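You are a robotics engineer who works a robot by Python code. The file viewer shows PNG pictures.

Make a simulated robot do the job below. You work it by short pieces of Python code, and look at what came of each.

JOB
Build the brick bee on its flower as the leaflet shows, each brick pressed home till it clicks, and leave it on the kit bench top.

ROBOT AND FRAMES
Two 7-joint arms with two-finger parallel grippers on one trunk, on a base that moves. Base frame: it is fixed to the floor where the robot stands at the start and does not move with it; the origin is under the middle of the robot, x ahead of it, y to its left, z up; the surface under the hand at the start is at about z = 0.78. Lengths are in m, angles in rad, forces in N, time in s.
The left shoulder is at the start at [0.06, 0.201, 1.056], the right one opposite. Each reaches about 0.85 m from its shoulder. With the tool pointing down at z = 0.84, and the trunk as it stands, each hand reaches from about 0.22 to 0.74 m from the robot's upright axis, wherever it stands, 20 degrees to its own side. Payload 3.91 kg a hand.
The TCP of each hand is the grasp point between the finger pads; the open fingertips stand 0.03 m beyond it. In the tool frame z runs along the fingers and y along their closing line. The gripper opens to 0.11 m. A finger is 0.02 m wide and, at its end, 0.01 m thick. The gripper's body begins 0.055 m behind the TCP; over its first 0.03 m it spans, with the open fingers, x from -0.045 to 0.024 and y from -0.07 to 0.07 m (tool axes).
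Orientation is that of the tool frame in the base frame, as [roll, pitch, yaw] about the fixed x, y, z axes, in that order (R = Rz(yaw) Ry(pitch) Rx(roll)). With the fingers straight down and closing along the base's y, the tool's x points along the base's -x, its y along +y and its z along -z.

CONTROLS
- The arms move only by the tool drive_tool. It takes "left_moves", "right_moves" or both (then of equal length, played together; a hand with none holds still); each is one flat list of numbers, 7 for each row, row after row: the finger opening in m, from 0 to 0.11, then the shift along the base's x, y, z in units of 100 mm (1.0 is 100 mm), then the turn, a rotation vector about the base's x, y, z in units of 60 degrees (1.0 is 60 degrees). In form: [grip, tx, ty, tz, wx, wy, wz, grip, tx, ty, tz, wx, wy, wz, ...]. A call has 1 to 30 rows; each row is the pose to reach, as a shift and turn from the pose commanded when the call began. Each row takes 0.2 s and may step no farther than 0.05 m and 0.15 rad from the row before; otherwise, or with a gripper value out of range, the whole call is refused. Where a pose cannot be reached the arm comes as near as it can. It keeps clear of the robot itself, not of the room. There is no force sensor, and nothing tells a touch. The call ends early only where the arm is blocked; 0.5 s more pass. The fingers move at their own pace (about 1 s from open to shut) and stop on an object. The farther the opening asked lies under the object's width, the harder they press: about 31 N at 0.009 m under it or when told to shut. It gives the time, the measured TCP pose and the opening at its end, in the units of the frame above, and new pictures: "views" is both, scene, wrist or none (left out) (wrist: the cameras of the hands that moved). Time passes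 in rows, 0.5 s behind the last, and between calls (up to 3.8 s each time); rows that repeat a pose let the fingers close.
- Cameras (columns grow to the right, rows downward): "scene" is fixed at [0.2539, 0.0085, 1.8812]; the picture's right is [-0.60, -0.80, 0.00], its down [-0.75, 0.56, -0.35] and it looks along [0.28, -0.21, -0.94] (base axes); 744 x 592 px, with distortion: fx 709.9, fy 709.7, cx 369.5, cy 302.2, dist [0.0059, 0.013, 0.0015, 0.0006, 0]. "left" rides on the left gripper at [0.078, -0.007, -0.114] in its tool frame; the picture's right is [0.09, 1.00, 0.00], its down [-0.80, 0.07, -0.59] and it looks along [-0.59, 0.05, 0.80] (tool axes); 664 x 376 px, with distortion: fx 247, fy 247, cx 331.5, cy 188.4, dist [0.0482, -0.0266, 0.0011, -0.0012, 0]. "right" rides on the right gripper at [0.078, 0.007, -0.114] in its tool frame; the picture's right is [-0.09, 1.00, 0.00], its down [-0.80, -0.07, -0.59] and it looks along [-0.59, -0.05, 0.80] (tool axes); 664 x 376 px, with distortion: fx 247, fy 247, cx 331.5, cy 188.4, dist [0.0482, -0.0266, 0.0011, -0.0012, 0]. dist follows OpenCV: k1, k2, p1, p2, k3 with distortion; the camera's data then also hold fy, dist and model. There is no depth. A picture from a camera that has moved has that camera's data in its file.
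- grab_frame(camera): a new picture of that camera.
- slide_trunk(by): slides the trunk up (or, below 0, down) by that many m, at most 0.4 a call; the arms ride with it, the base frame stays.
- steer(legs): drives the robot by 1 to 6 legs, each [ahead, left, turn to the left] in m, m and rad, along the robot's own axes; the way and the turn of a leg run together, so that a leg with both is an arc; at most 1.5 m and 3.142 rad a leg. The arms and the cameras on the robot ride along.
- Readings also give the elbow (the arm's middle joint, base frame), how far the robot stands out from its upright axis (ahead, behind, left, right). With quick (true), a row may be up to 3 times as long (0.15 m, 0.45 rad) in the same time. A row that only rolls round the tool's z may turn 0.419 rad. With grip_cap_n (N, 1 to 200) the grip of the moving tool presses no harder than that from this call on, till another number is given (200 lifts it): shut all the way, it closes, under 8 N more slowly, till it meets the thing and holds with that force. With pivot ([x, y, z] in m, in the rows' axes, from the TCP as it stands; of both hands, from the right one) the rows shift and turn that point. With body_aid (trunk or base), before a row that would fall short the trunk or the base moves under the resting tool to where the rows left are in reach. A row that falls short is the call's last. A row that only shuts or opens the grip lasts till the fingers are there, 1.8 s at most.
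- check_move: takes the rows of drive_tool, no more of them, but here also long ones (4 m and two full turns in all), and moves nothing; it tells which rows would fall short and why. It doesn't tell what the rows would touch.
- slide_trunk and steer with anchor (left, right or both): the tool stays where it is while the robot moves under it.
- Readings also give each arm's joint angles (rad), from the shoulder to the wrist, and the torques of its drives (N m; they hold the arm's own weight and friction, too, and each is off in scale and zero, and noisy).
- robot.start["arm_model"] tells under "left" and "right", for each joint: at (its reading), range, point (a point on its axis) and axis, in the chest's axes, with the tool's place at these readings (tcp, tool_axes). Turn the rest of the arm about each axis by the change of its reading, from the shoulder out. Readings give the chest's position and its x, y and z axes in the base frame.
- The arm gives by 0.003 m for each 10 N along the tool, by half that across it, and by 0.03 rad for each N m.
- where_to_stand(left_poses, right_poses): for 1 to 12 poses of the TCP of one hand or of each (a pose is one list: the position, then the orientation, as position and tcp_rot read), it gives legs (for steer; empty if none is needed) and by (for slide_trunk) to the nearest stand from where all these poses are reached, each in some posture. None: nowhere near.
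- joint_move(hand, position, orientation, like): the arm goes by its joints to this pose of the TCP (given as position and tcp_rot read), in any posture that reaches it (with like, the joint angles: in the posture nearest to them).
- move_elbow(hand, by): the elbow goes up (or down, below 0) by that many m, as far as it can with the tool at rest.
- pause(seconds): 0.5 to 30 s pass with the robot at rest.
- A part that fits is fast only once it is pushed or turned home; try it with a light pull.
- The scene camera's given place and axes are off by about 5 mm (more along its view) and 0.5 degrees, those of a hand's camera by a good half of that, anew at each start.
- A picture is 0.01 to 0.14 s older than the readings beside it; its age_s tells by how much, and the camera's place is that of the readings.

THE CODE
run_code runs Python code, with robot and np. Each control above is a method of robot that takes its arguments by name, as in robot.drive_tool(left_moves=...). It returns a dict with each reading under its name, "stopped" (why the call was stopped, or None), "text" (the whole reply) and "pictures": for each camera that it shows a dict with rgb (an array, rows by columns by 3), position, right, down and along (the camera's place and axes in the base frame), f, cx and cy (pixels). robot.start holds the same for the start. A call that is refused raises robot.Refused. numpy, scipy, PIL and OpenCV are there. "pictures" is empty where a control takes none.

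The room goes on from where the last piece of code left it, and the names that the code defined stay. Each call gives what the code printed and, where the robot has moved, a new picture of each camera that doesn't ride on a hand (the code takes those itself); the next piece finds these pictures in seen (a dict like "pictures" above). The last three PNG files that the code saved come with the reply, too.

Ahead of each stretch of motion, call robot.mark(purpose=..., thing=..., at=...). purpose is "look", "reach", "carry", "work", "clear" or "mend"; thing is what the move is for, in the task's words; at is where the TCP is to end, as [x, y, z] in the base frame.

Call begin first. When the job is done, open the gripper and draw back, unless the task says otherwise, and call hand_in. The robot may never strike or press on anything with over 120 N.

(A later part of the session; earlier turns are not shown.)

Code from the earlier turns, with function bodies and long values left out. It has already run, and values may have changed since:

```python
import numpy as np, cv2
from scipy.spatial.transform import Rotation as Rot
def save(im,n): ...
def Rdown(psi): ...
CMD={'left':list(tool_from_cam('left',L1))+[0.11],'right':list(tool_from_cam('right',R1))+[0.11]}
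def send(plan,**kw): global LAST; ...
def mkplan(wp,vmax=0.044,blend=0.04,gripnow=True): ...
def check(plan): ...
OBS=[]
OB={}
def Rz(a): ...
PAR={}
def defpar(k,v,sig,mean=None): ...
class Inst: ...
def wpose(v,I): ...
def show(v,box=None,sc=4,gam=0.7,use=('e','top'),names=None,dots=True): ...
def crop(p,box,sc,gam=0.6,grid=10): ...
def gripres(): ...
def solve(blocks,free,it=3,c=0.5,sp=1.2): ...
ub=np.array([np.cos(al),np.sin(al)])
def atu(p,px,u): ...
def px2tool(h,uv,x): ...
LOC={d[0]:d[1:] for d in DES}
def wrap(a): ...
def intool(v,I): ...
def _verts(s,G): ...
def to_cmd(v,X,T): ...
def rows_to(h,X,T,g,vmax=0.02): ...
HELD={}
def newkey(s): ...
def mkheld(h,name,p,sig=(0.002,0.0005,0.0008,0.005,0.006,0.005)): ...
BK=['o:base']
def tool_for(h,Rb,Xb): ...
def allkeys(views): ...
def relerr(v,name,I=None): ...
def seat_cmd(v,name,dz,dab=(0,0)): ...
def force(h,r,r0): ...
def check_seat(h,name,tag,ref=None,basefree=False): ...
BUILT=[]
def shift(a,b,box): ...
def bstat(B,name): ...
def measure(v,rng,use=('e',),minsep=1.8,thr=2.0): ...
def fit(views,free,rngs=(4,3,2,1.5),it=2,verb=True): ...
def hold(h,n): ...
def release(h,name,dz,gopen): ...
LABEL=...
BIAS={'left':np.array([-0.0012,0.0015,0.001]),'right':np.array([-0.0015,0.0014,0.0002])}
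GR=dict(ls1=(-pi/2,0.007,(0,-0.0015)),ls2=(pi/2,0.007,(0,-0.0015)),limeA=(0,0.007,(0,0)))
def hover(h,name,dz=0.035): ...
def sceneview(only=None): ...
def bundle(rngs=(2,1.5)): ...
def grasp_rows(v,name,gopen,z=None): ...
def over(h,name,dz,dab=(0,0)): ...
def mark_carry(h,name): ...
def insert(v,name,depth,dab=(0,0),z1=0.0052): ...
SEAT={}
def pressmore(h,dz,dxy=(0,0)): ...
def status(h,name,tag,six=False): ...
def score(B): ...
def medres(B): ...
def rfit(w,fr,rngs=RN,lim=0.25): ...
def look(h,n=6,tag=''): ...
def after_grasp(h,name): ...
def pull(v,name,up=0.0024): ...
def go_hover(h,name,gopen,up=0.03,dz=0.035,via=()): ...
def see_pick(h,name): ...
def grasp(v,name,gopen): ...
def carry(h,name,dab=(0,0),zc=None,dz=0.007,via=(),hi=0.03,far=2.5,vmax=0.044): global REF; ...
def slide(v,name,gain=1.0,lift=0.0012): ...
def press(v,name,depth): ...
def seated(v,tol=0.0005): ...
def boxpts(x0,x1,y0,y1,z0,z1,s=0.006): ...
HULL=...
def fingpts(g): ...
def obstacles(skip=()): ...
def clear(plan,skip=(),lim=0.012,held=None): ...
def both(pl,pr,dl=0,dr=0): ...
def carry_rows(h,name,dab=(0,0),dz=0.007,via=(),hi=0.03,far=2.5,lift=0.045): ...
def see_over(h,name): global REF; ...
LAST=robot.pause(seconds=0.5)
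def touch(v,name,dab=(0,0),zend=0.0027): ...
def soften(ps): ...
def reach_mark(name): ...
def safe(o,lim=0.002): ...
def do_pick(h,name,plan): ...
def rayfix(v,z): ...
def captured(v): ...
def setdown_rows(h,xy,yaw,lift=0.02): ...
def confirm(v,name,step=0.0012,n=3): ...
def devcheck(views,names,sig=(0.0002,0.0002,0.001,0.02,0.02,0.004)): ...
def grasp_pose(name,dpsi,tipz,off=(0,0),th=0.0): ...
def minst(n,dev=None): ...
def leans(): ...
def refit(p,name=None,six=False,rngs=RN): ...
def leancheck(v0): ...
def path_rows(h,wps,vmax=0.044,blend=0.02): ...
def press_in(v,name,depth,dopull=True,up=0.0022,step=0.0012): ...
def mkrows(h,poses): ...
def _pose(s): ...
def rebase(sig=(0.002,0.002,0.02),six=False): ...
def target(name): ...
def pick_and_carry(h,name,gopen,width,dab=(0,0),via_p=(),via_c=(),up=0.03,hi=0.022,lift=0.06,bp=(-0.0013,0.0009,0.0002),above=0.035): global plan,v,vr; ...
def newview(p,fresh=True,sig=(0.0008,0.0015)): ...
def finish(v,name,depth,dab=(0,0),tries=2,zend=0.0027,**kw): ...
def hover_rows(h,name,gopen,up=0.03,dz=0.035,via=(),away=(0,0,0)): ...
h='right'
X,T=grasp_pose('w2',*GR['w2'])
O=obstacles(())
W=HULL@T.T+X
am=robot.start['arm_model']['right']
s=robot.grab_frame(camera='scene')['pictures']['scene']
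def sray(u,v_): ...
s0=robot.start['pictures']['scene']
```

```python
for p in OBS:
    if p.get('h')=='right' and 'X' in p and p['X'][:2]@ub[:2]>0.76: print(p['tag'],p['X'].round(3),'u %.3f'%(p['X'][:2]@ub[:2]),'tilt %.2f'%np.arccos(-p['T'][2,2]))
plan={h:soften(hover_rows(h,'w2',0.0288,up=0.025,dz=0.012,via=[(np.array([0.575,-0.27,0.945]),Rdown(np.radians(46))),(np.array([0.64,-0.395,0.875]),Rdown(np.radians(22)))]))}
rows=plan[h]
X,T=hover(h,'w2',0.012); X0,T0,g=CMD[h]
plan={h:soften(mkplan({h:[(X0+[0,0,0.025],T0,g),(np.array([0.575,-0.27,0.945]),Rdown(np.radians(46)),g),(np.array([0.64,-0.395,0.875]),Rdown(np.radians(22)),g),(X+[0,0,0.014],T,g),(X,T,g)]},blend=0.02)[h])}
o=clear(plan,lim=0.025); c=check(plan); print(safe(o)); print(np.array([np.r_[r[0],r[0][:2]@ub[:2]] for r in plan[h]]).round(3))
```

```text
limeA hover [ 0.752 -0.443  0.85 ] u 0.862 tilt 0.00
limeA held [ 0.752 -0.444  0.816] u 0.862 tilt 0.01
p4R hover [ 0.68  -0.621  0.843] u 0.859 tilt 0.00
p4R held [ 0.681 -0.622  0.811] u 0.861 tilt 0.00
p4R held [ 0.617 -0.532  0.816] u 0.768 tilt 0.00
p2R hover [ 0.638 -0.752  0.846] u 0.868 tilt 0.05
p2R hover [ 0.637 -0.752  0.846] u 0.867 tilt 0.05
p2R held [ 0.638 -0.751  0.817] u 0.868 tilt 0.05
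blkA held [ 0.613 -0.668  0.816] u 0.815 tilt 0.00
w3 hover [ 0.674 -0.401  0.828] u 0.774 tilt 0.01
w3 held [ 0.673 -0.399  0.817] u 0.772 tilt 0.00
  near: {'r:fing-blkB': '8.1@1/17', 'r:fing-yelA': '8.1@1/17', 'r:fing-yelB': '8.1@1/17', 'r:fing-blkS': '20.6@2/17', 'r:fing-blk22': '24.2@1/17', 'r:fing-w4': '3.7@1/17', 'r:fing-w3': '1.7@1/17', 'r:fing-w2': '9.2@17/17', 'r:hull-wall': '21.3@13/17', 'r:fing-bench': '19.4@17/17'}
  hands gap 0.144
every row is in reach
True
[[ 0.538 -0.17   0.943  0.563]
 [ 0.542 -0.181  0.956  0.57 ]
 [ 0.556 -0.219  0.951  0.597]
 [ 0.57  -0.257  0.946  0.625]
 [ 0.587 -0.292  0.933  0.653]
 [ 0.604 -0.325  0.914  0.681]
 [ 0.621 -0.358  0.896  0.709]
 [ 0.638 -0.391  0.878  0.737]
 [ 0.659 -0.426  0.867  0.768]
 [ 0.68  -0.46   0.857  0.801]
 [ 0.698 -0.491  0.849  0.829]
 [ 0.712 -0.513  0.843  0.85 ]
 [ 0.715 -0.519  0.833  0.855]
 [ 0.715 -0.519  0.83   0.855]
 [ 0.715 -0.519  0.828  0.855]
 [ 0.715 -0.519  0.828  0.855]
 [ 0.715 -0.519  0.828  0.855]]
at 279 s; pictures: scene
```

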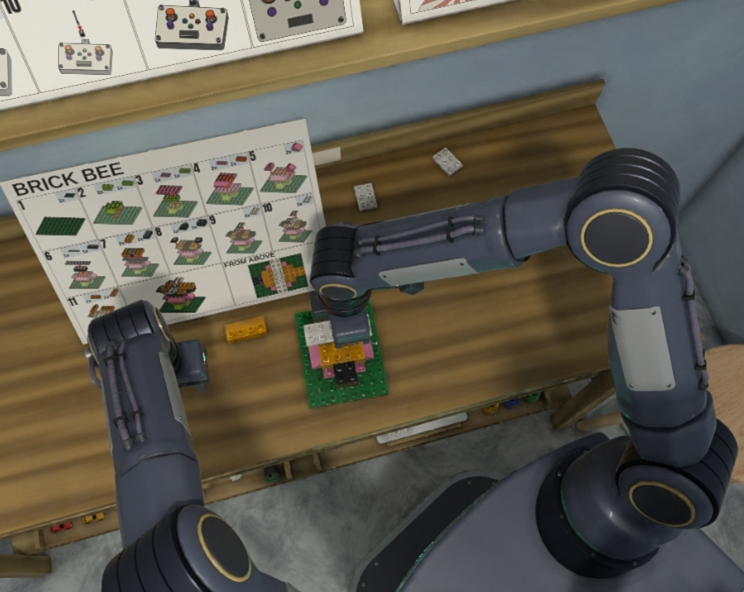

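```python
reach_mark('w2'); send(plan); vr=see_pick(h,'w2'); save(show(vr,(240,90,420,220),7),'a.png')
```

```text
v161 right w2 hover score 274 med 0.22 starts 1 [ 0.6  0.5 -0.7 -0.1  0.1 -0.1]
   w2 moved [-0.  -0.1 -1.2] to go [  0.   -1.  -11.5] [ 1.3 -3.6 -6.6]
at 283 s; pictures: scene, a.png
```

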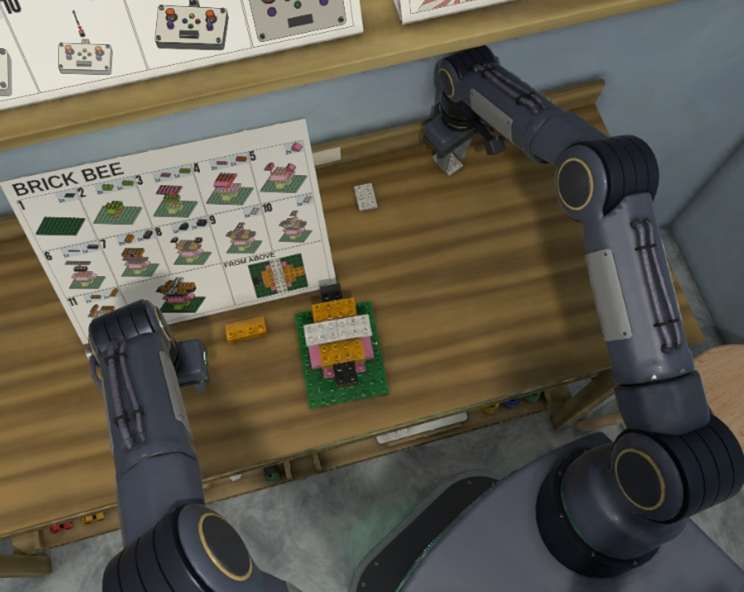

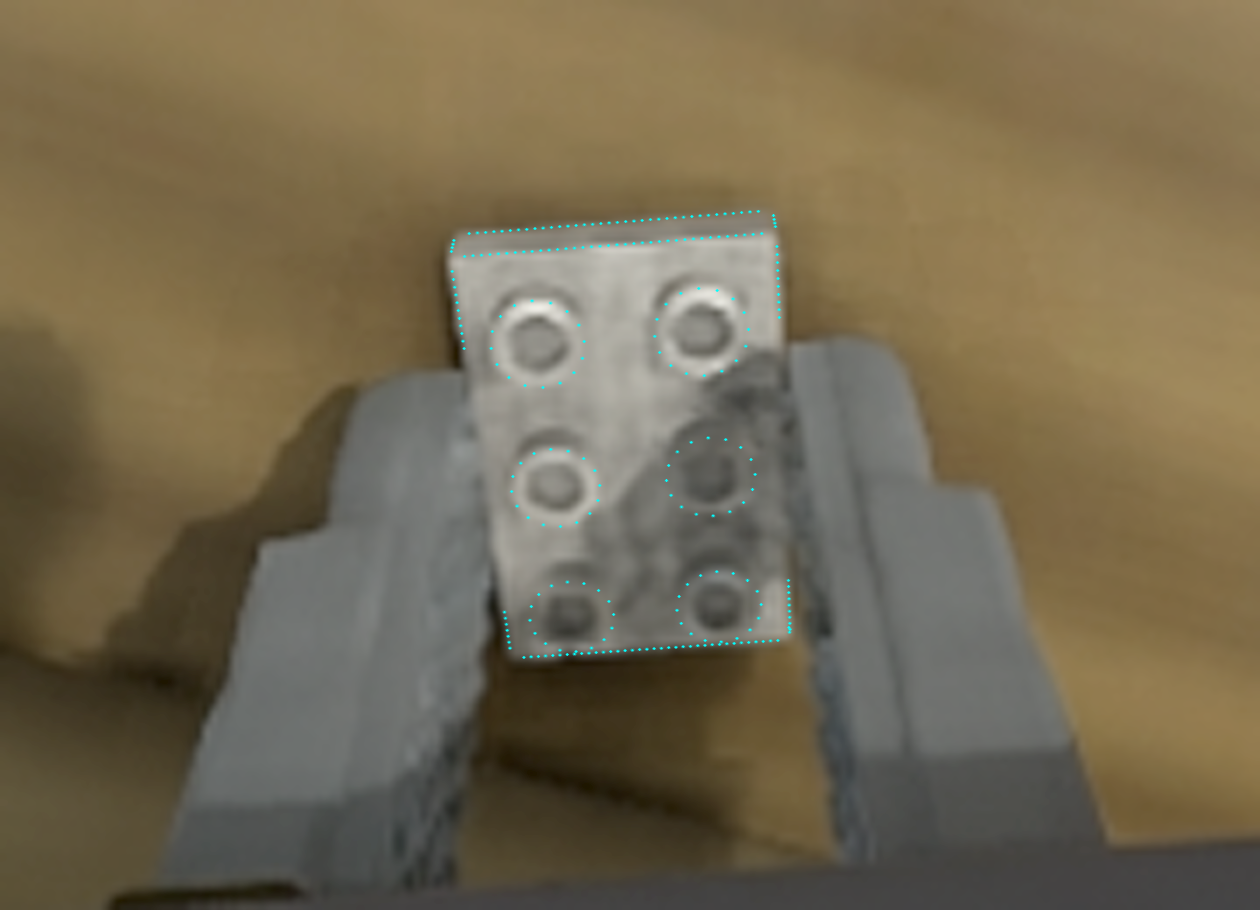

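```python
REF=LAST; vr=grasp(vr,'w2',0.0288); print('F',force('right',LAST,REF)[0]); save(show(vr,(260,100,400,220),8,dots=True),'a.png')
BIAS[h]=np.array([-0.0021,0.0004,0.0])
plan={h:soften(carry_rows(h,'w2',(0,0),hi=0.022,lift=0.03,via=[((0.64,-0.395,0.885),0.33),((0.585,-0.27),0.66)]))}
o=clear(plan); c=check(plan); print(safe(o)); print(np.array([r[0] for r in plan[h]]).round(3))
```

```text
v162 right w2 held score 127 med 0.22 starts 1 [ 1.3  0.3  0.7  0.2 -0.1 -0.7]
  g 0.0246 held [-8.19, -0.17, 38.08, -0.05, 6.77, 0.18] true-cmd [-2.61  1.08  0.88]
F [ 0.3 -0.3  0.1]
  near: {'r:fing-bench': '11.2@1/18', 'r:held-bench': '3.1@1/18', 'r:held-w4': '3.1@18/18', 'r:held-blkB': '9.5@18/18', 'r:held-yelA': '9.5@18/18', 'r:held-yelB': '9.5@18/18', 'r:fing-w4': '11.0@18/18'}
  hands gap 0.100
every row is in reach
True
[[ 0.715 -0.52   0.827]
 [ 0.712 -0.514  0.847]
 [ 0.692 -0.481  0.858]
 [ 0.671 -0.446  0.869]
 [ 0.65  -0.412  0.88 ]
 [ 0.633 -0.378  0.895]
 [ 0.618 -0.345  0.915]
 [ 0.603 -0.311  0.935]
 [ 0.589 -0.278  0.955]
 [ 0.579 -0.239  0.96 ]
 [ 0.571 -0.198  0.96 ]
 [ 0.563 -0.162  0.96 ]
 [ 0.558 -0.136  0.96 ]
 [ 0.557 -0.13   0.95 ]
 [ 0.557 -0.13   0.947]
 [ 0.557 -0.13   0.946]
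 [ 0.557 -0.13   0.945]
 [ 0.557 -0.13   0.945]]
at 284 s; pictures: scene, a.png
```

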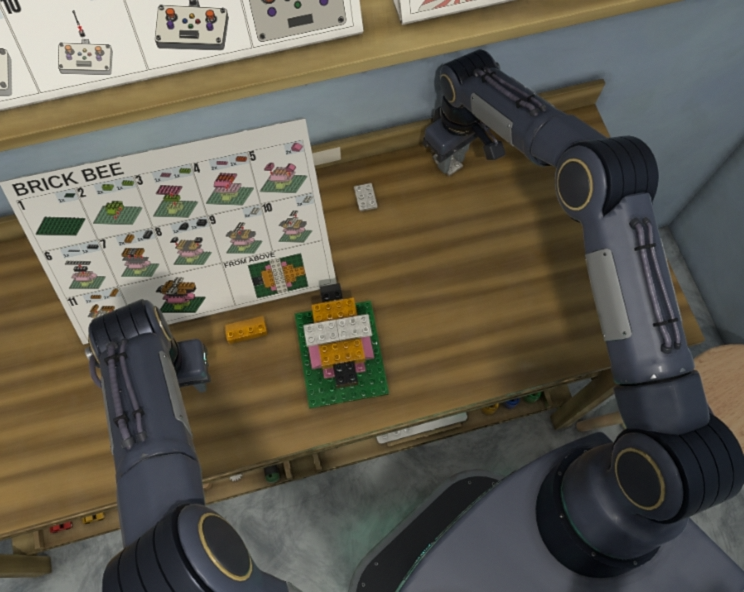

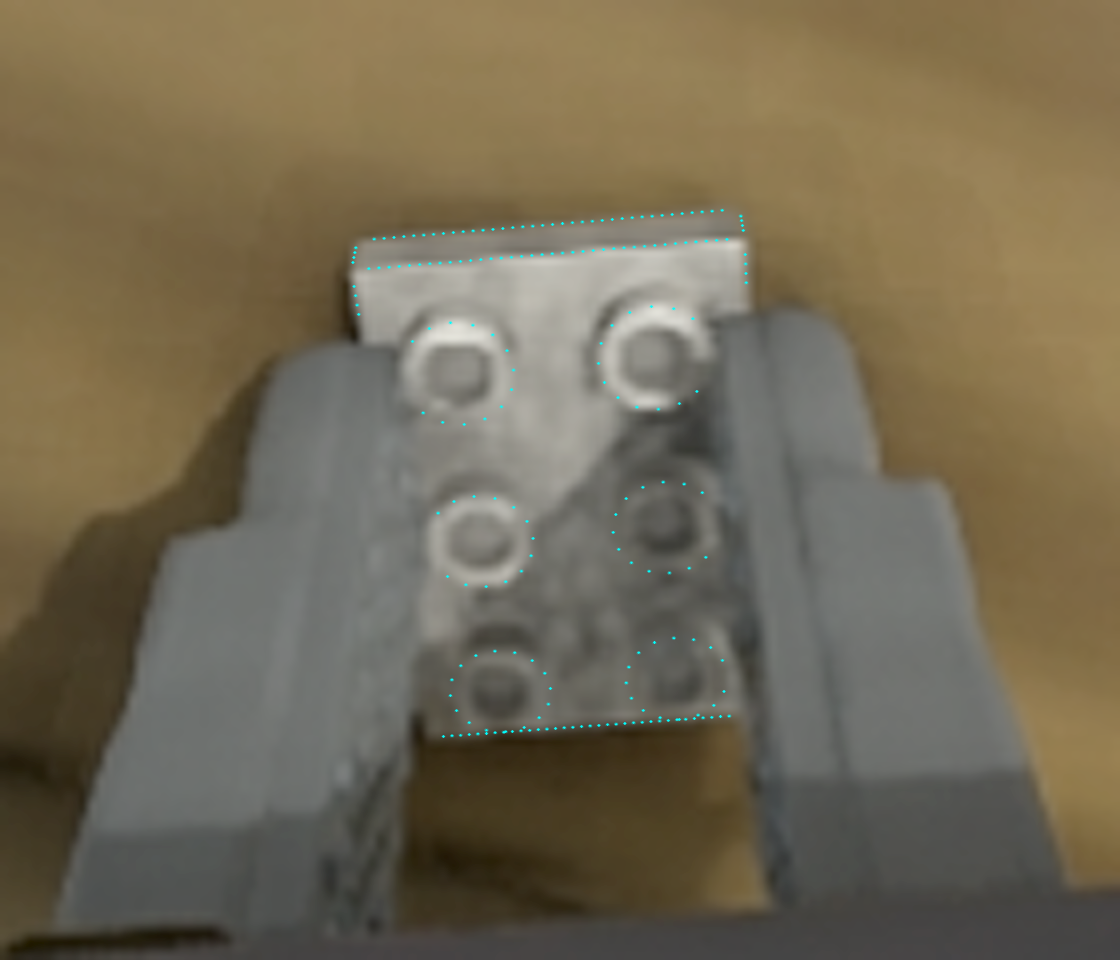

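```python
mark_carry(h,'w2'); send(plan); print(LAST['right_gripper_width']); v=see_over(h,'w2'); save(show(v,(200,40,460,230),5,gam=0.6),'a.png')
```

```text
0.0246
v163 right w2 over score 839 med 0.22 starts 1 [-0.   0.5  0.2  0.4 -0.   0.2]
  base moved [ 0.9 -0.1  0.1] [] lean [[-5.4, -1.0, -0.0, -0.0, 0.2, -0.9], [-3.8, -0.8, -0.1, -0.0, 0.2, 0.9]] held [-8.2, -0.2, 38.0, 0.2, 7.0, -0.3]
w2 rel. to seat (a,b,z) mm [-0.22 -1.52  7.25] mrad [ 1.5 -0.1 -1.9]
  true-cmd [-2.13 -0.43 -0.13]
at 289 s; pictures: scene, a.png
```

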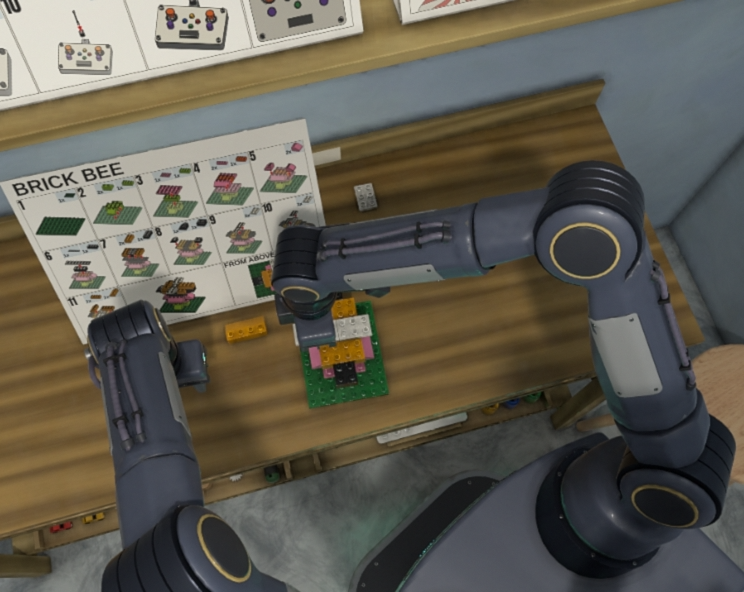

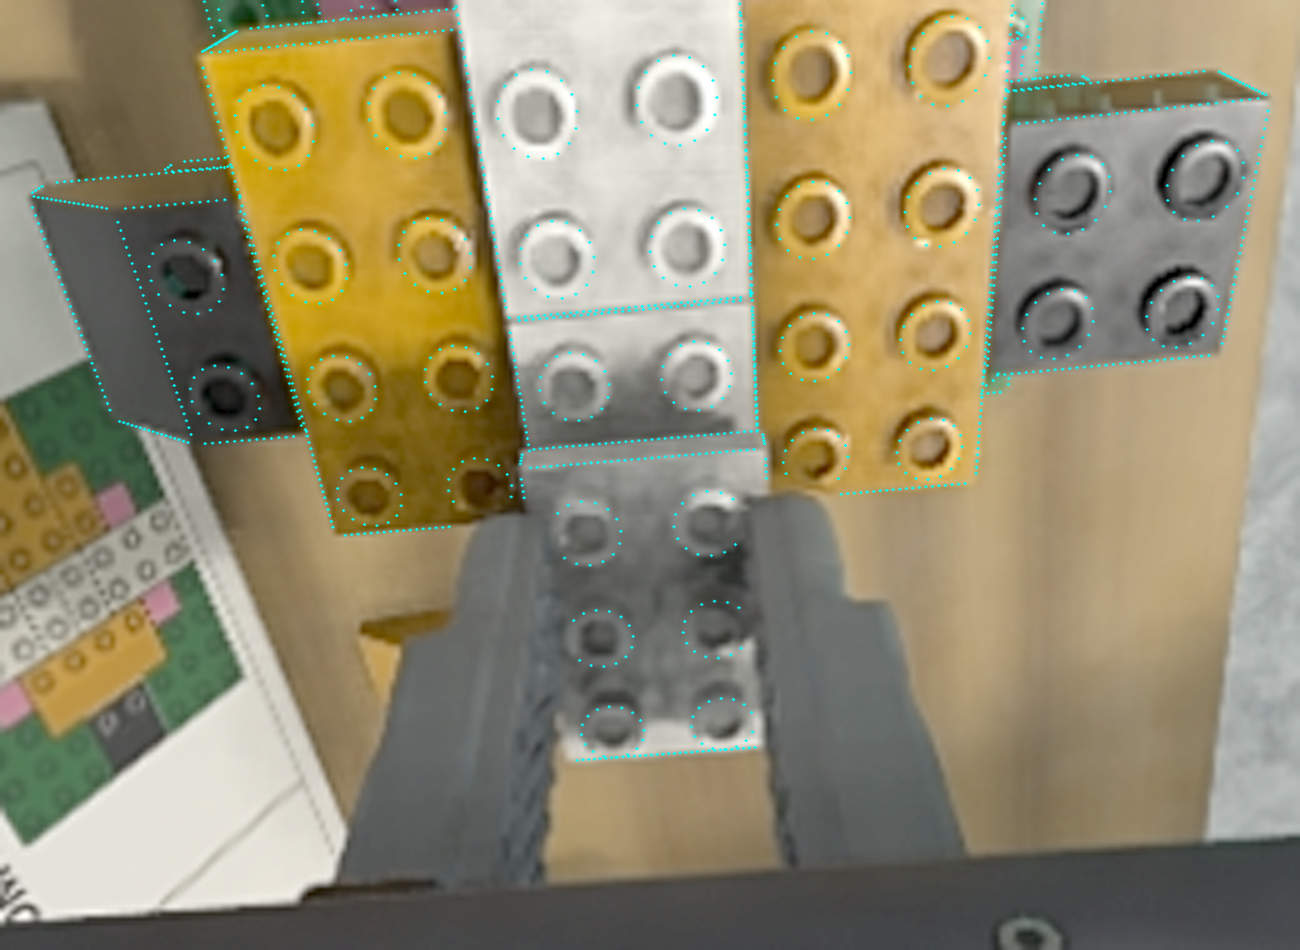

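```python
v=touch(v,'w2',(0,-0.0001),0.0027); print(captured(v)); save(show(v,(240,40,420,220),6,gam=0.6),'a.png'); v_t=v
```

```text
v164 right w2 touch score 838 med 0.22 starts 1 [-0.3 -0.3 -0.3  0.2 -0.  -0.1]
  base moved [0.8 0.4 0.1] [] lean [[-5.9, -0.6, -0.0, 0.0, 0.1, -1.2], [-4.6, -0.3, -0.0, -0.1, 0.2, 1.0]] held [-8.1, -0.2, 38.0, 0.1, 7.2, -0.1]
w2 rel. to seat (a,b,z) mm [ 0.02 -0.03  3.86] mrad [1.1 2.4 6.1]
over-command mm [ 0.9 -0.4  1. ] F [-0.3  0.6  0.8]
  lateral if captured [0.03 0.09]
True
at 290 s; pictures: scene, a.png
```

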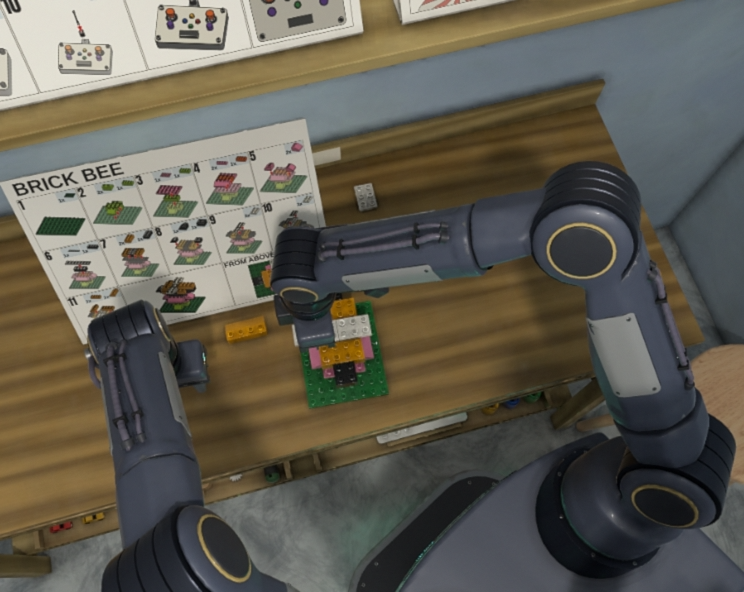

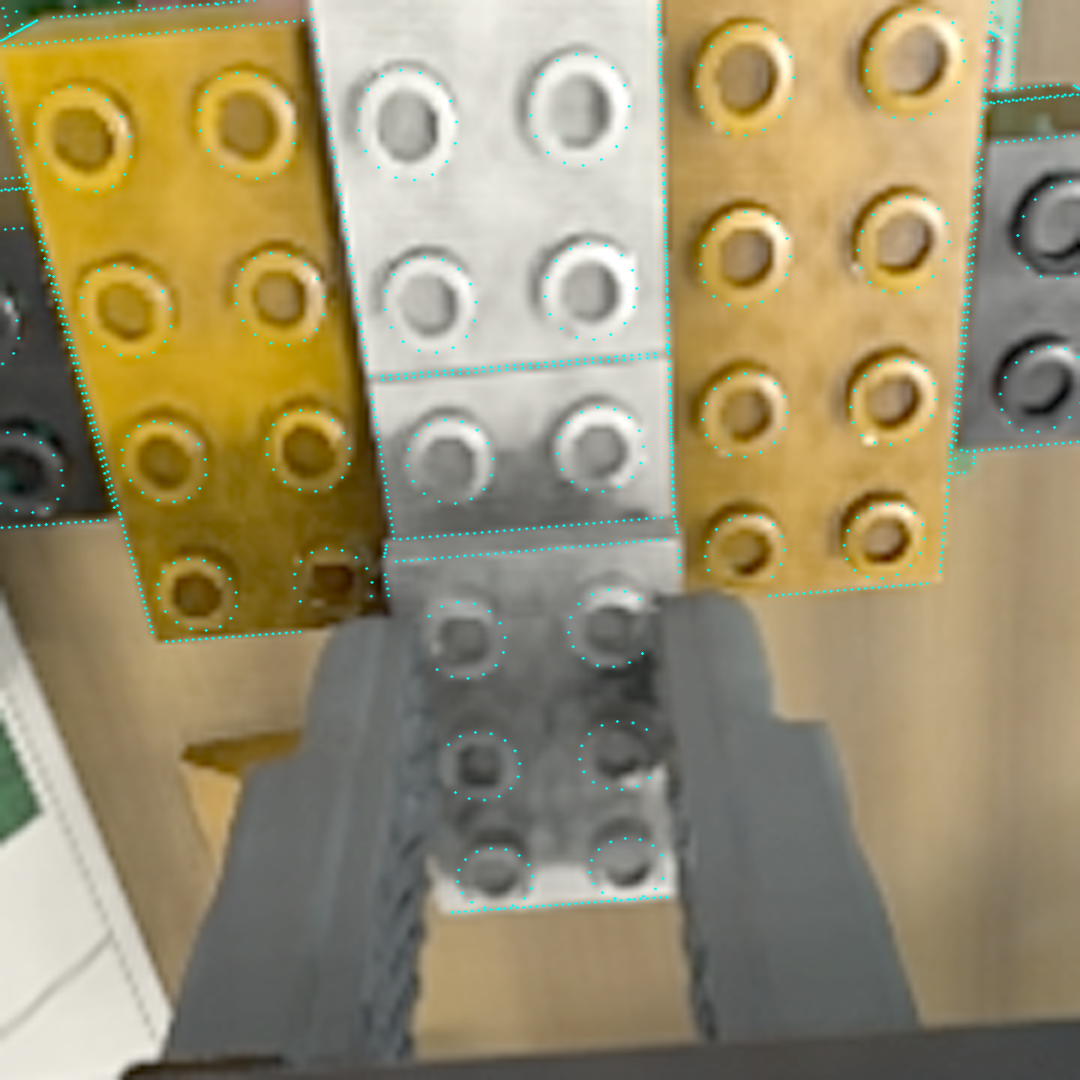

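```python
d=Rz(PAR[BK[0]][2])@[0,-0.0003,0]
pressmore(h,CMD[h][0][2]-(SEAT[h][2]-0.007),d[:2]); v=status(h,'w2','pressed'); print(rayfix(v,0)*1e3)
devcheck([v],['w3','w4','yelA','yelB']); save(show(v,(200,20,460,230),5,gam=0.6),'a.png')
```

```text
v165 right w2 pressed score 667 med 0.25 starts 1 [ 0.3  0.2 -0.2  0.4 -0.2  0.1]
  base moved [-0.9  0.3 -0.5] [] lean [[-5.9, -0.7, -0.0, 0.0, 0.3, 0.1], [-3.8, -0.7, -0.0, -0.0, 0.2, 0.4]] held [-8.1, -0.2, 38.0, -0.1, 7.4, 0.3]
w2 rel. to seat (a,b,z) mm [0.03 1.59 0.17] mrad [3.2 2.  6.3]
over-command mm [0.9 1.7 7. ] F [-1.   0.3 15.3]
[0.03301596 1.69114074 0.        ]
   w3 [ 0.01 -0.    1.82 -3.84 -2.22  0.07] +- [ 0.58 16.17 16.54]
   w4 [ 0.04 -0.05  0.19  5.07  1.82  0.34] +- [ 0.74 17.22 18.16]
   yelA [ -0.08   0.45   0.47 -26.12  -6.79  -0.34] +- [0.4  6.27 9.  ]
   yelB [-1.000e-02  4.200e-01  4.200e-01 -2.091e+01 -2.050e+00  2.000e-02] +- [0.41 6.53 8.84]
   med 0.267
at 291 s; pictures: scene, a.png
```

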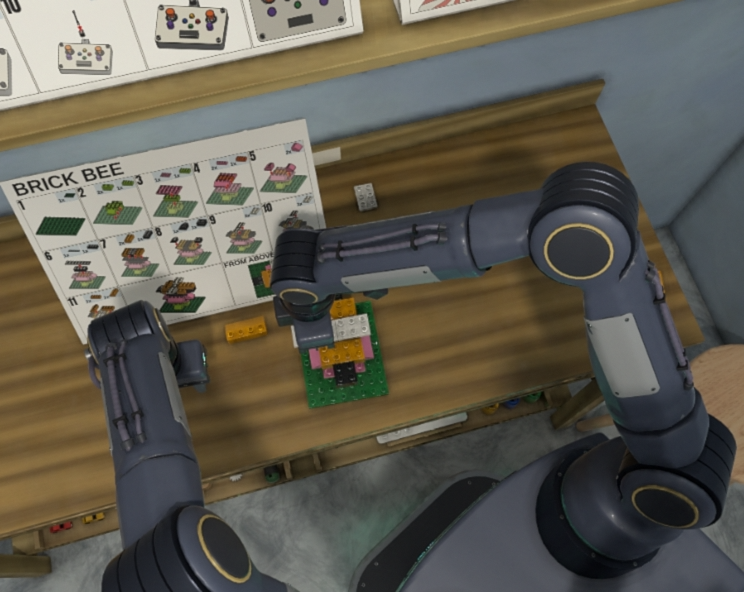

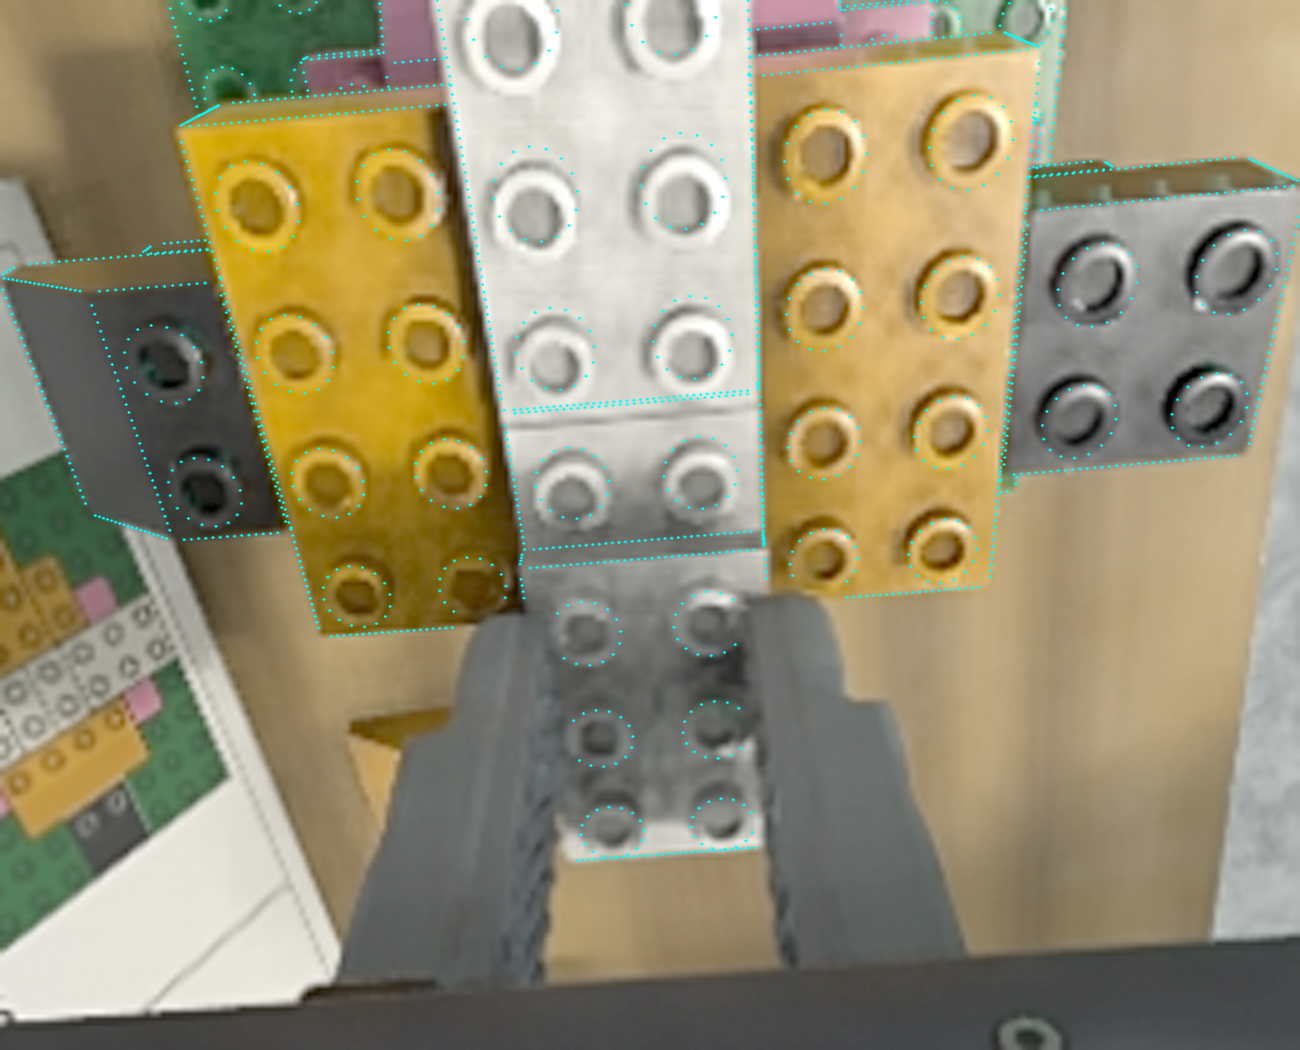

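```python
def wingfit(v,names=('blkB','w3','w4'),extra={},starts=(0,-0.05,0.05),verb=True,keep=False):
    k=newkey('wing'); defpar(k,np.zeros(6),[0.08,0.005,0.0015,0.0002,0.0004,0.004]); ins=[]; dk={}
    for I in v['insts']:
        if I.mode=='model' and I.ob.name in tuple(names)+tuple(extra):
            d=None
            if I.ob.name in extra: d=newkey('dev:'+I.ob.name); defpar(d,np.zeros(6),extra[I.ob.name]); dk[I.ob.name]=d
            J=Inst(I.ob,I.mode,I.key,I.loc,d); J.grp=tuple(I.grp)+((k,0.096,0.096),); ins.append(J)
        else: ins.append(I)
    w=dict(v); w['insts']=ins; I0=[I for I in ins if I.mode=='model'][0]
    fr=[w['key'],I0.key,k]+[g[0] for g in I0.grp if g[0]!=k]+[I.key for I in ins if I.mode=='held']+list(dk.values())
    init={q:PAR[q].copy() for q in fr}; best=None
    for s in starts:
        for q in fr: PAR[q][:]=init[q]
        PAR[k][0]=s; PAR[k][2]=abs(s)*0.016
        sd,B=fit([w],fr,(2.5,2,1.5,1.5),verb=False); sc=score(B)
        if verb: print('  start',s,'score %.0f med %.3f'%(sc,medres(B)),(PAR[k]*1e3).round(2),'+-',(sd[k]*1e3).round(2)[[0,2]])
        if best is None or sc>best[0]: best=(sc,{q:PAR[q].copy() for q in fr})
    for q in fr: PAR[q][:]=best[1][q]
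    w['wk']=k; w['dk']=dk
    for n in dk: print('  ',n,(PAR[dk[n]]*1e3).round(2))
    H=[I for I in ins if I.mode=='held']
    if H:
        nm=H[0].ob.name; J=Inst(OB[nm],'model',I0.key,LOC[nm]); J.grp=tuple(I0.grp[:2])+((k,0.096,0.096),)
        Rb,Xb=J.pose(); R,X=wpose(w,H[0]); Rm=Rb@Rz(-LOC[nm][4]); e=Rm.T@(X-Xb); rv=Rm.T@Rot.from_matrix(R@Rb.T).as_rotvec()
        print('  ',nm,'rel. to tilted seat',(e*1e3).round(2),(rv*1e3).round(1)); w['werr']=(e,rv)
    return w
w=wingfit(v); save(show(w,(200,0,460,230),5,gam=0.8),'a.png')
print('touch view'); _=wingfit(v_t,starts=(0,))
```

```text
start 0 score 715 med 0.235 [ 7.11  0.3   2.61  0.03 -0.26  0.28] +- [12.57  0.55]
  start -0.05 score 802 med 0.220 [-5.818e+01  1.180e+00  1.140e+00  6.000e-02  3.000e-02 -8.900e-01] +- [10.23  0.44]
  start 0.05 score 713 med 0.233 [22.15  0.47  2.56  0.04 -0.25  0.63] +- [13.05  0.59]
   w2 rel. to tilted seat [-0.09  0.03  1.5 ] [71.3  2.3  7.3]
touch view
  start 0 score 859 med 0.208 [ 4.16  0.95  0.34  0.06  0.25 -1.33] +- [10.21  0.47]
   w2 rel. to tilted seat [-0.1  -0.12  3.21] [4.7 3.2 7.6]
at 291 s; pictures: a.png
```

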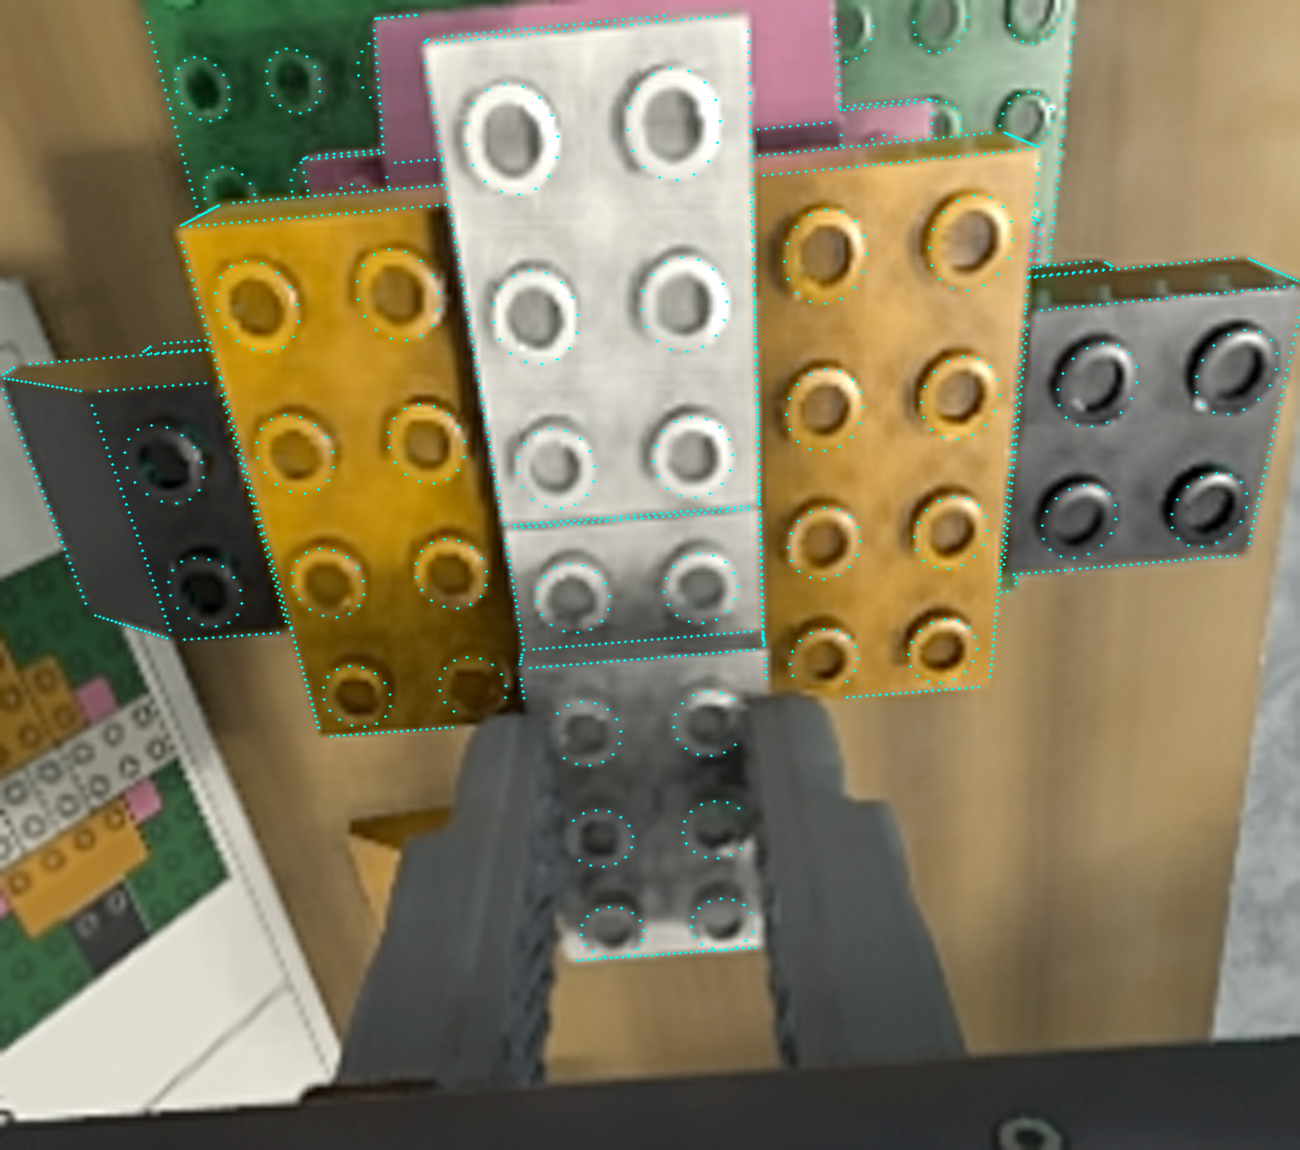

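```python
robot.mark(purpose='mend',thing='press the tilted black brick and the upper wing home',at=tool_for(h,*target('w2'))[0].round(3).tolist())
Rm=Rz(PAR[BK[0]][2]); d=Rm@[0,-0.0035,0]
pressmore(h,0.008,d[:2]); v=status(h,'w2','inclined'); print('F model',(Rm.T@force(h,LAST,REF)[0]).round(1))
w=wingfit(v,starts=(0,-0.03,-0.06)); print(leans()); save(show(w,(200,0,460,230),5,gam=0.8),'a.png')
```

```text
v166 right w2 inclined score 661 med 0.25 starts 2 [0.1 0.4 0.6 0.4 0.  0.1]
  base moved [ 0.3 -0.4  0.8] [] lean [[-5.0, -1.6, -0.0, -0.0, 0.3, 0.1], [-3.7, -1.4, -0.0, -0.0, 0.1, -0.9]] held [-8.2, -0.2, 38.1, -0.4, 10.6, 0.7]
w2 rel. to seat (a,b,z) mm [ 0.06  1.83 -0.33] mrad [ 7.4 -2.9  5.5]
over-command mm [ 2.3  4.4 14.5] F [ 2.4  3.6 32.4]
F model [ 0.6  4.3 32.4]
  start 0 score 707 med 0.241 [ 1.63  0.01  2.71  0.01 -0.17  0.75] +- [12.63  0.55]
  start -0.03 score 790 med 0.223 [-6.202e+01  7.900e-01  1.160e+00  5.000e-02  4.000e-02 -9.800e-01] +- [10.16  0.44]
  start -0.06 score 790 med 0.223 [-6.202e+01  7.900e-01  1.160e+00  5.000e-02  4.000e-02 -9.800e-01] +- [10.16  0.44]
   w2 rel. to tilted seat [-0.05  0.19  1.16] [78.5 -1.   6.4]
[[-5.2, -1.5, -0.0, -0.0, 0.3, 0.1], [-3.9, -1.3, -0.0, -0.0, 0.1, -0.9]]
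at 292 s; pictures: scene, a.png
```

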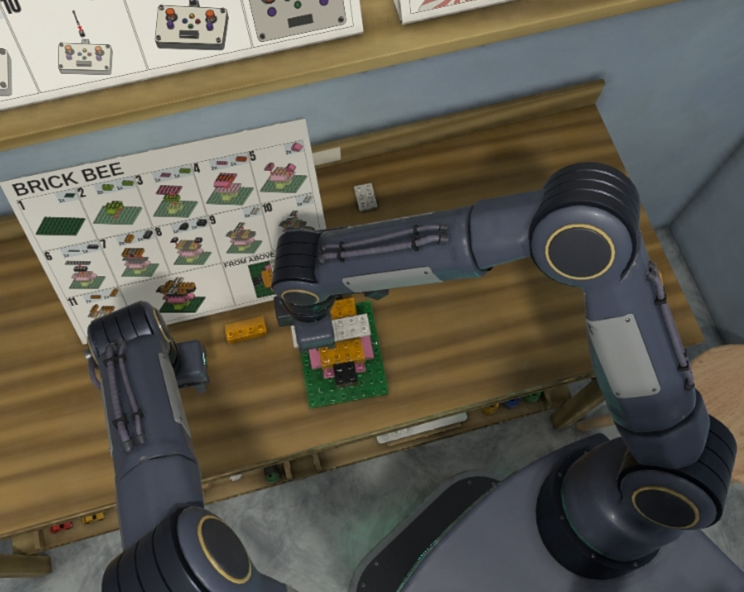

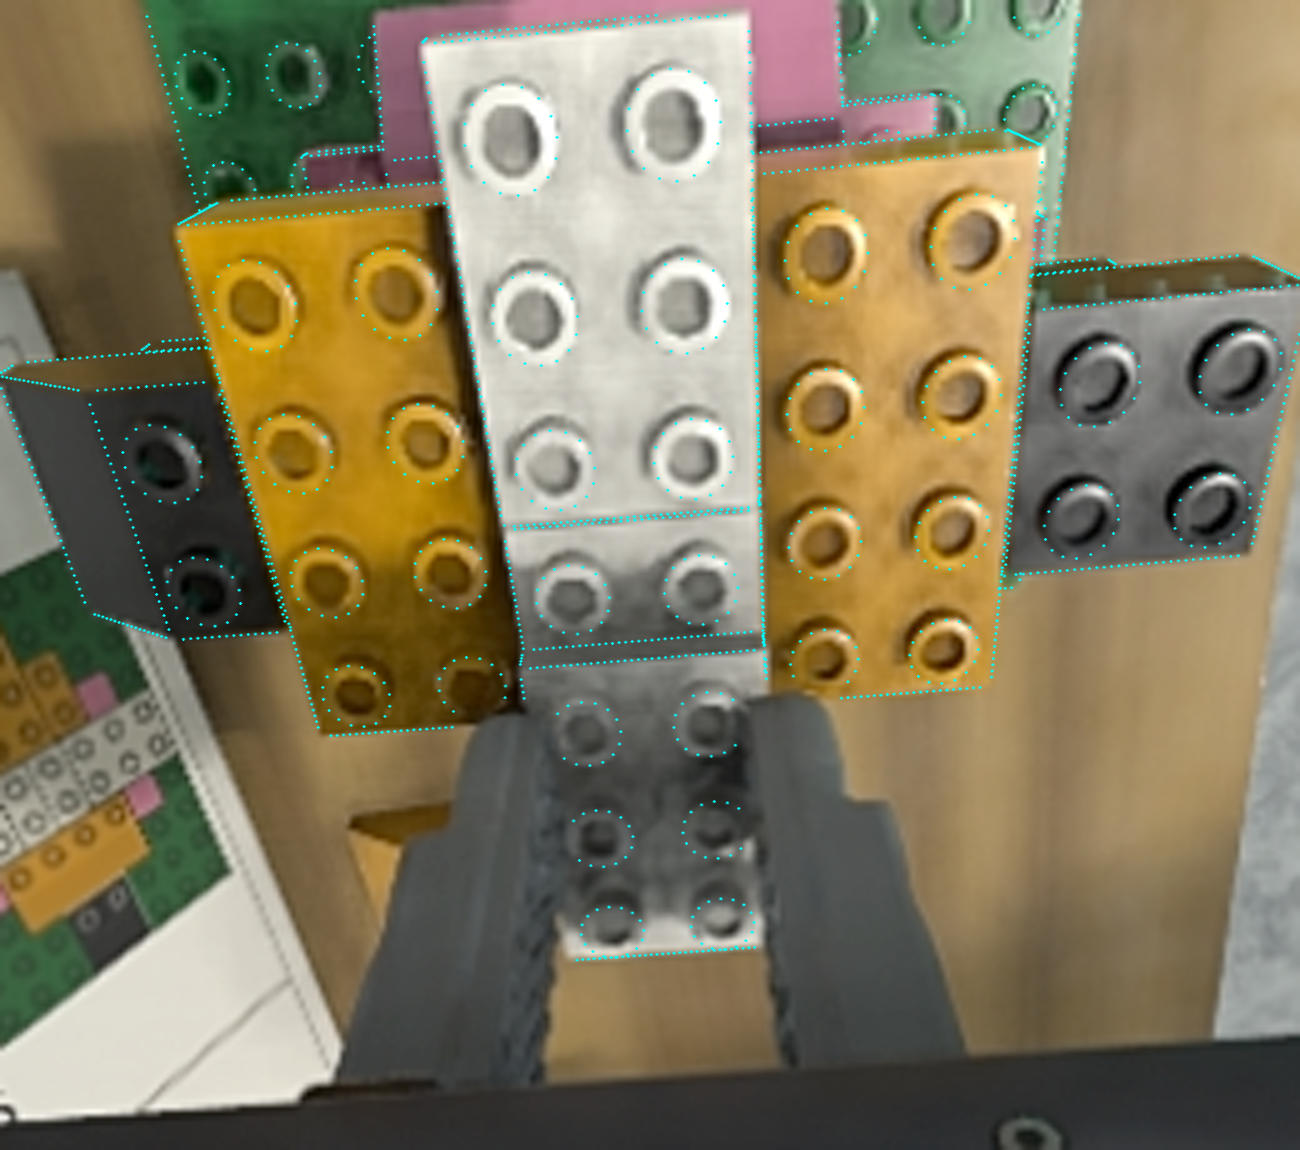

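```python
X0,T0,g=CMD[h]; Xn=SEAT[h]+Rm@[0,0.0015,0]+[0,0,0.0002]
robot.mark(purpose='clear',thing='let go of '+LABEL['w2'],at=(Xn+[0,0,0.03]).round(3).tolist())
send({h:[(X0+(Xn-X0)*f,T0,g) for f in(0.4,0.8,1.0)]+[(Xn,T0,0.0288)]})
Hw2=HELD.pop(h); BUILT.append('w2'); rebase()
v=refit(look(h,tag='w2 released')); w=wingfit(v,extra={'w2':(0.0003,0.0003,0.002,0.08,0.01,0.01)},starts=(-0.06,)); save(show(w,(200,0,460,230),5,gam=0.8),'a.png')
```

```text
v167 right w2 released score 678 med 0.27 starts 1 [ 0.2  0.4 -0.6  0.3 -0.   0.2]
  base moved [ 0.   0.1 -0.6] [] lean [[-3.4, -1.1, 0.0, 0.0, 0.2, -0.7], [-2.1, -0.8, 0.0, -0.1, 0.2, 0.2]] held 
  start -0.06 score 902 med 0.213 [-5.725e+01  7.100e-01  1.280e+00  4.000e-02  1.000e-01 -9.100e-01] +- [9.94 0.43]
   w2 [-0.000e+00 -1.000e-02  7.800e-01  4.704e+01 -2.500e-01  1.550e+00]
at 294 s; pictures: scene, a.png
```

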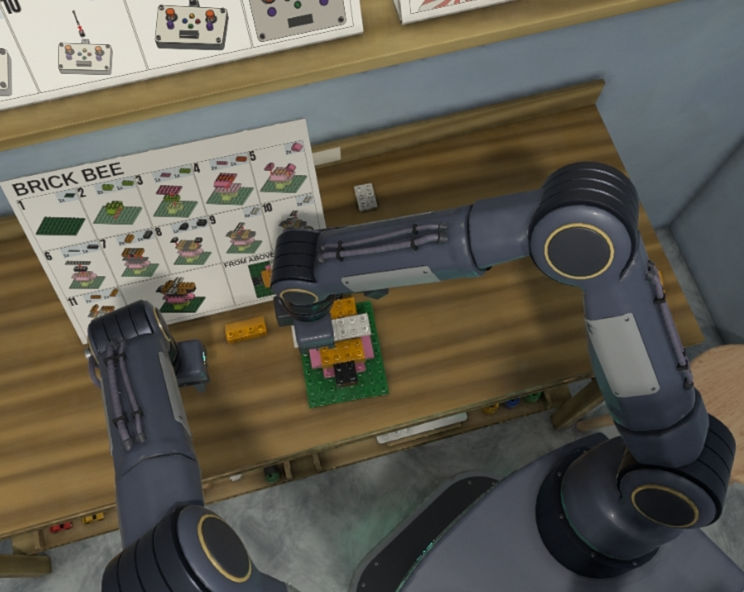

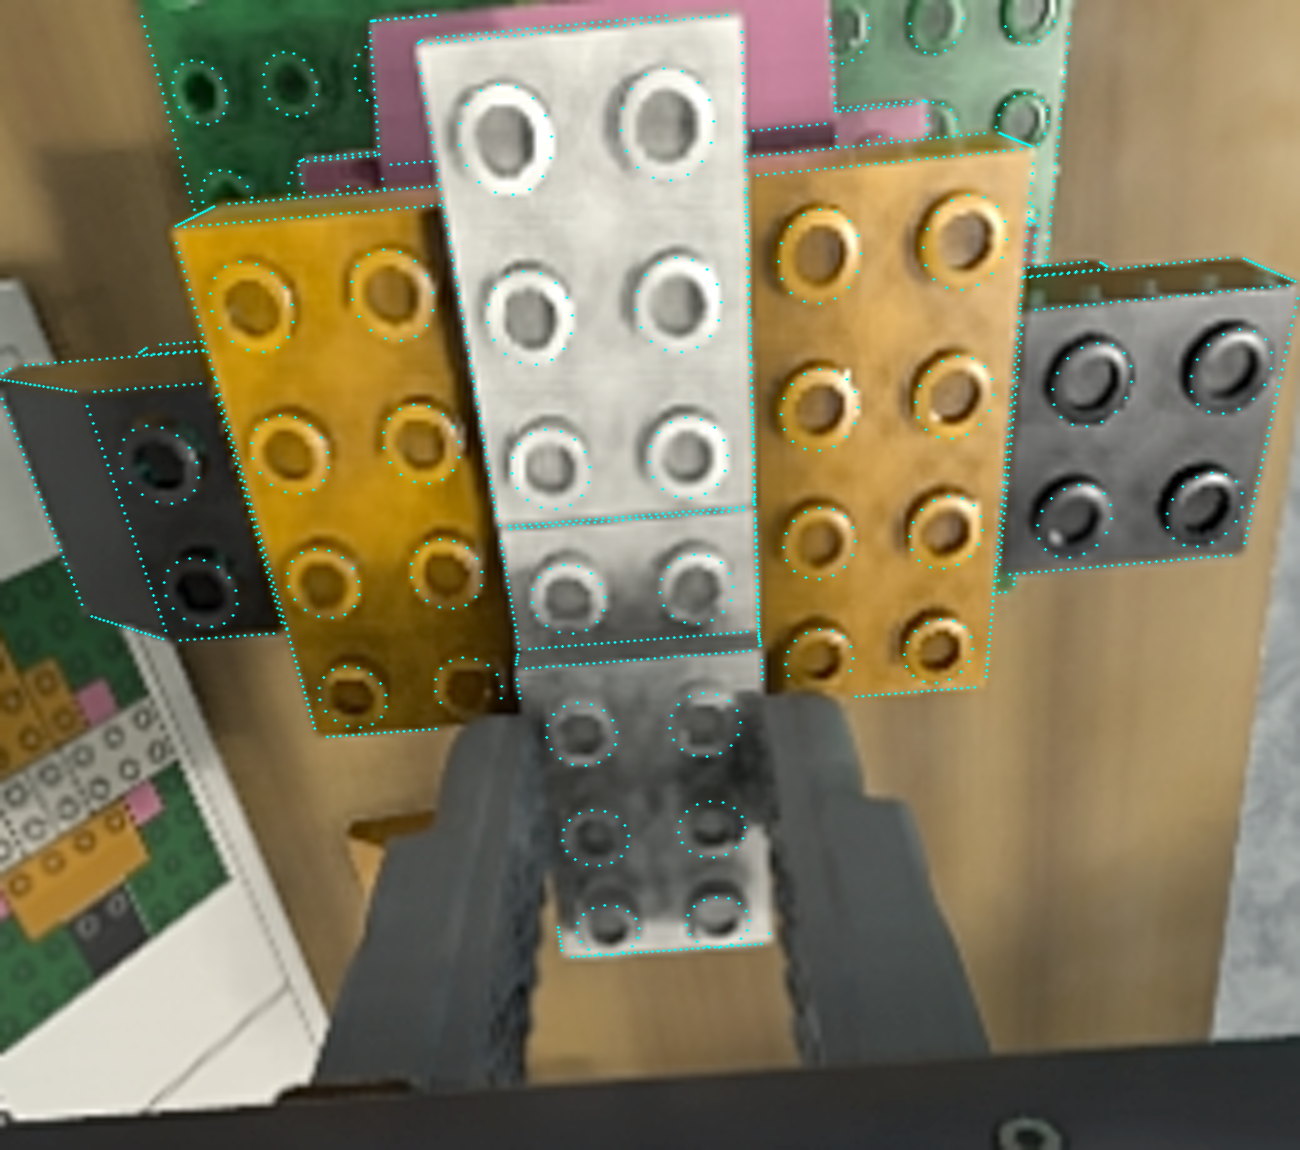

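```python
BIAS[h]=np.array([-0.002,0.0006,0.0002])
X,T=hover(h,'w1',0.012); X0,T0,g=CMD[h]
plan={h:soften(mkplan({h:[(X0+[0,0,0.025],T0,g),(np.array([0.585,-0.26,0.955]),Rdown(np.radians(30)),g),(np.array([0.665,-0.355,0.885]),Rdown(np.radians(-6)),g),(X+[-0.004,0,0.016],T,g),(X,T,g)]},blend=0.02)[h])}
o=clear(plan,lim=0.04); c=check(plan); print(safe(o)); print(np.array([np.r_[r[0],r[0][:2]@ub[:2]] for r in plan[h]]).round(3))
```

```text
near: {'r:fing-blkA': '39.8@1/19', 'r:fing-blkP': '33.4@1/19', 'r:fing-blkB': '14.2@1/19', 'r:fing-yelA': '14.2@1/19', 'r:fing-yelB': '14.3@1/19', 'r:fing-blkS': '24.2@1/19', 'r:fing-blk22': '23.4@1/19', 'r:fing-w4': '7.9@1/19', 'r:fing-w3': '21.5@2/19', 'r:fing-w2': '1.5@1/19', 'r:fing-w1': '9.2@19/19', 'r:hull-leaflet': '32.4@19/19', 'r:fing-bench': '19.4@19/19'}
  hands gap 0.097
every row is in reach
True
[[ 0.559 -0.127  0.949  0.566]
 [ 0.56  -0.135  0.962  0.571]
 [ 0.566 -0.163  0.961  0.586]
 [ 0.571 -0.192  0.959  0.602]
 [ 0.577 -0.22   0.957  0.618]
 [ 0.583 -0.249  0.956  0.633]
 [ 0.595 -0.272  0.946  0.653]
 [ 0.611 -0.291  0.932  0.675]
 [ 0.628 -0.311  0.918  0.698]
 [ 0.644 -0.33   0.903  0.72 ]
 [ 0.661 -0.349  0.889  0.743]
 [ 0.692 -0.357  0.872  0.775]
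 [ 0.726 -0.359  0.857  0.807]
 [ 0.75  -0.361  0.846  0.829]
 [ 0.757 -0.361  0.833  0.836]
 [ 0.758 -0.361  0.83   0.837]
 [ 0.758 -0.361  0.828  0.837]
 [ 0.758 -0.361  0.828  0.838]
 [ 0.758 -0.361  0.828  0.838]]
at 294 s; pictures: scene
```

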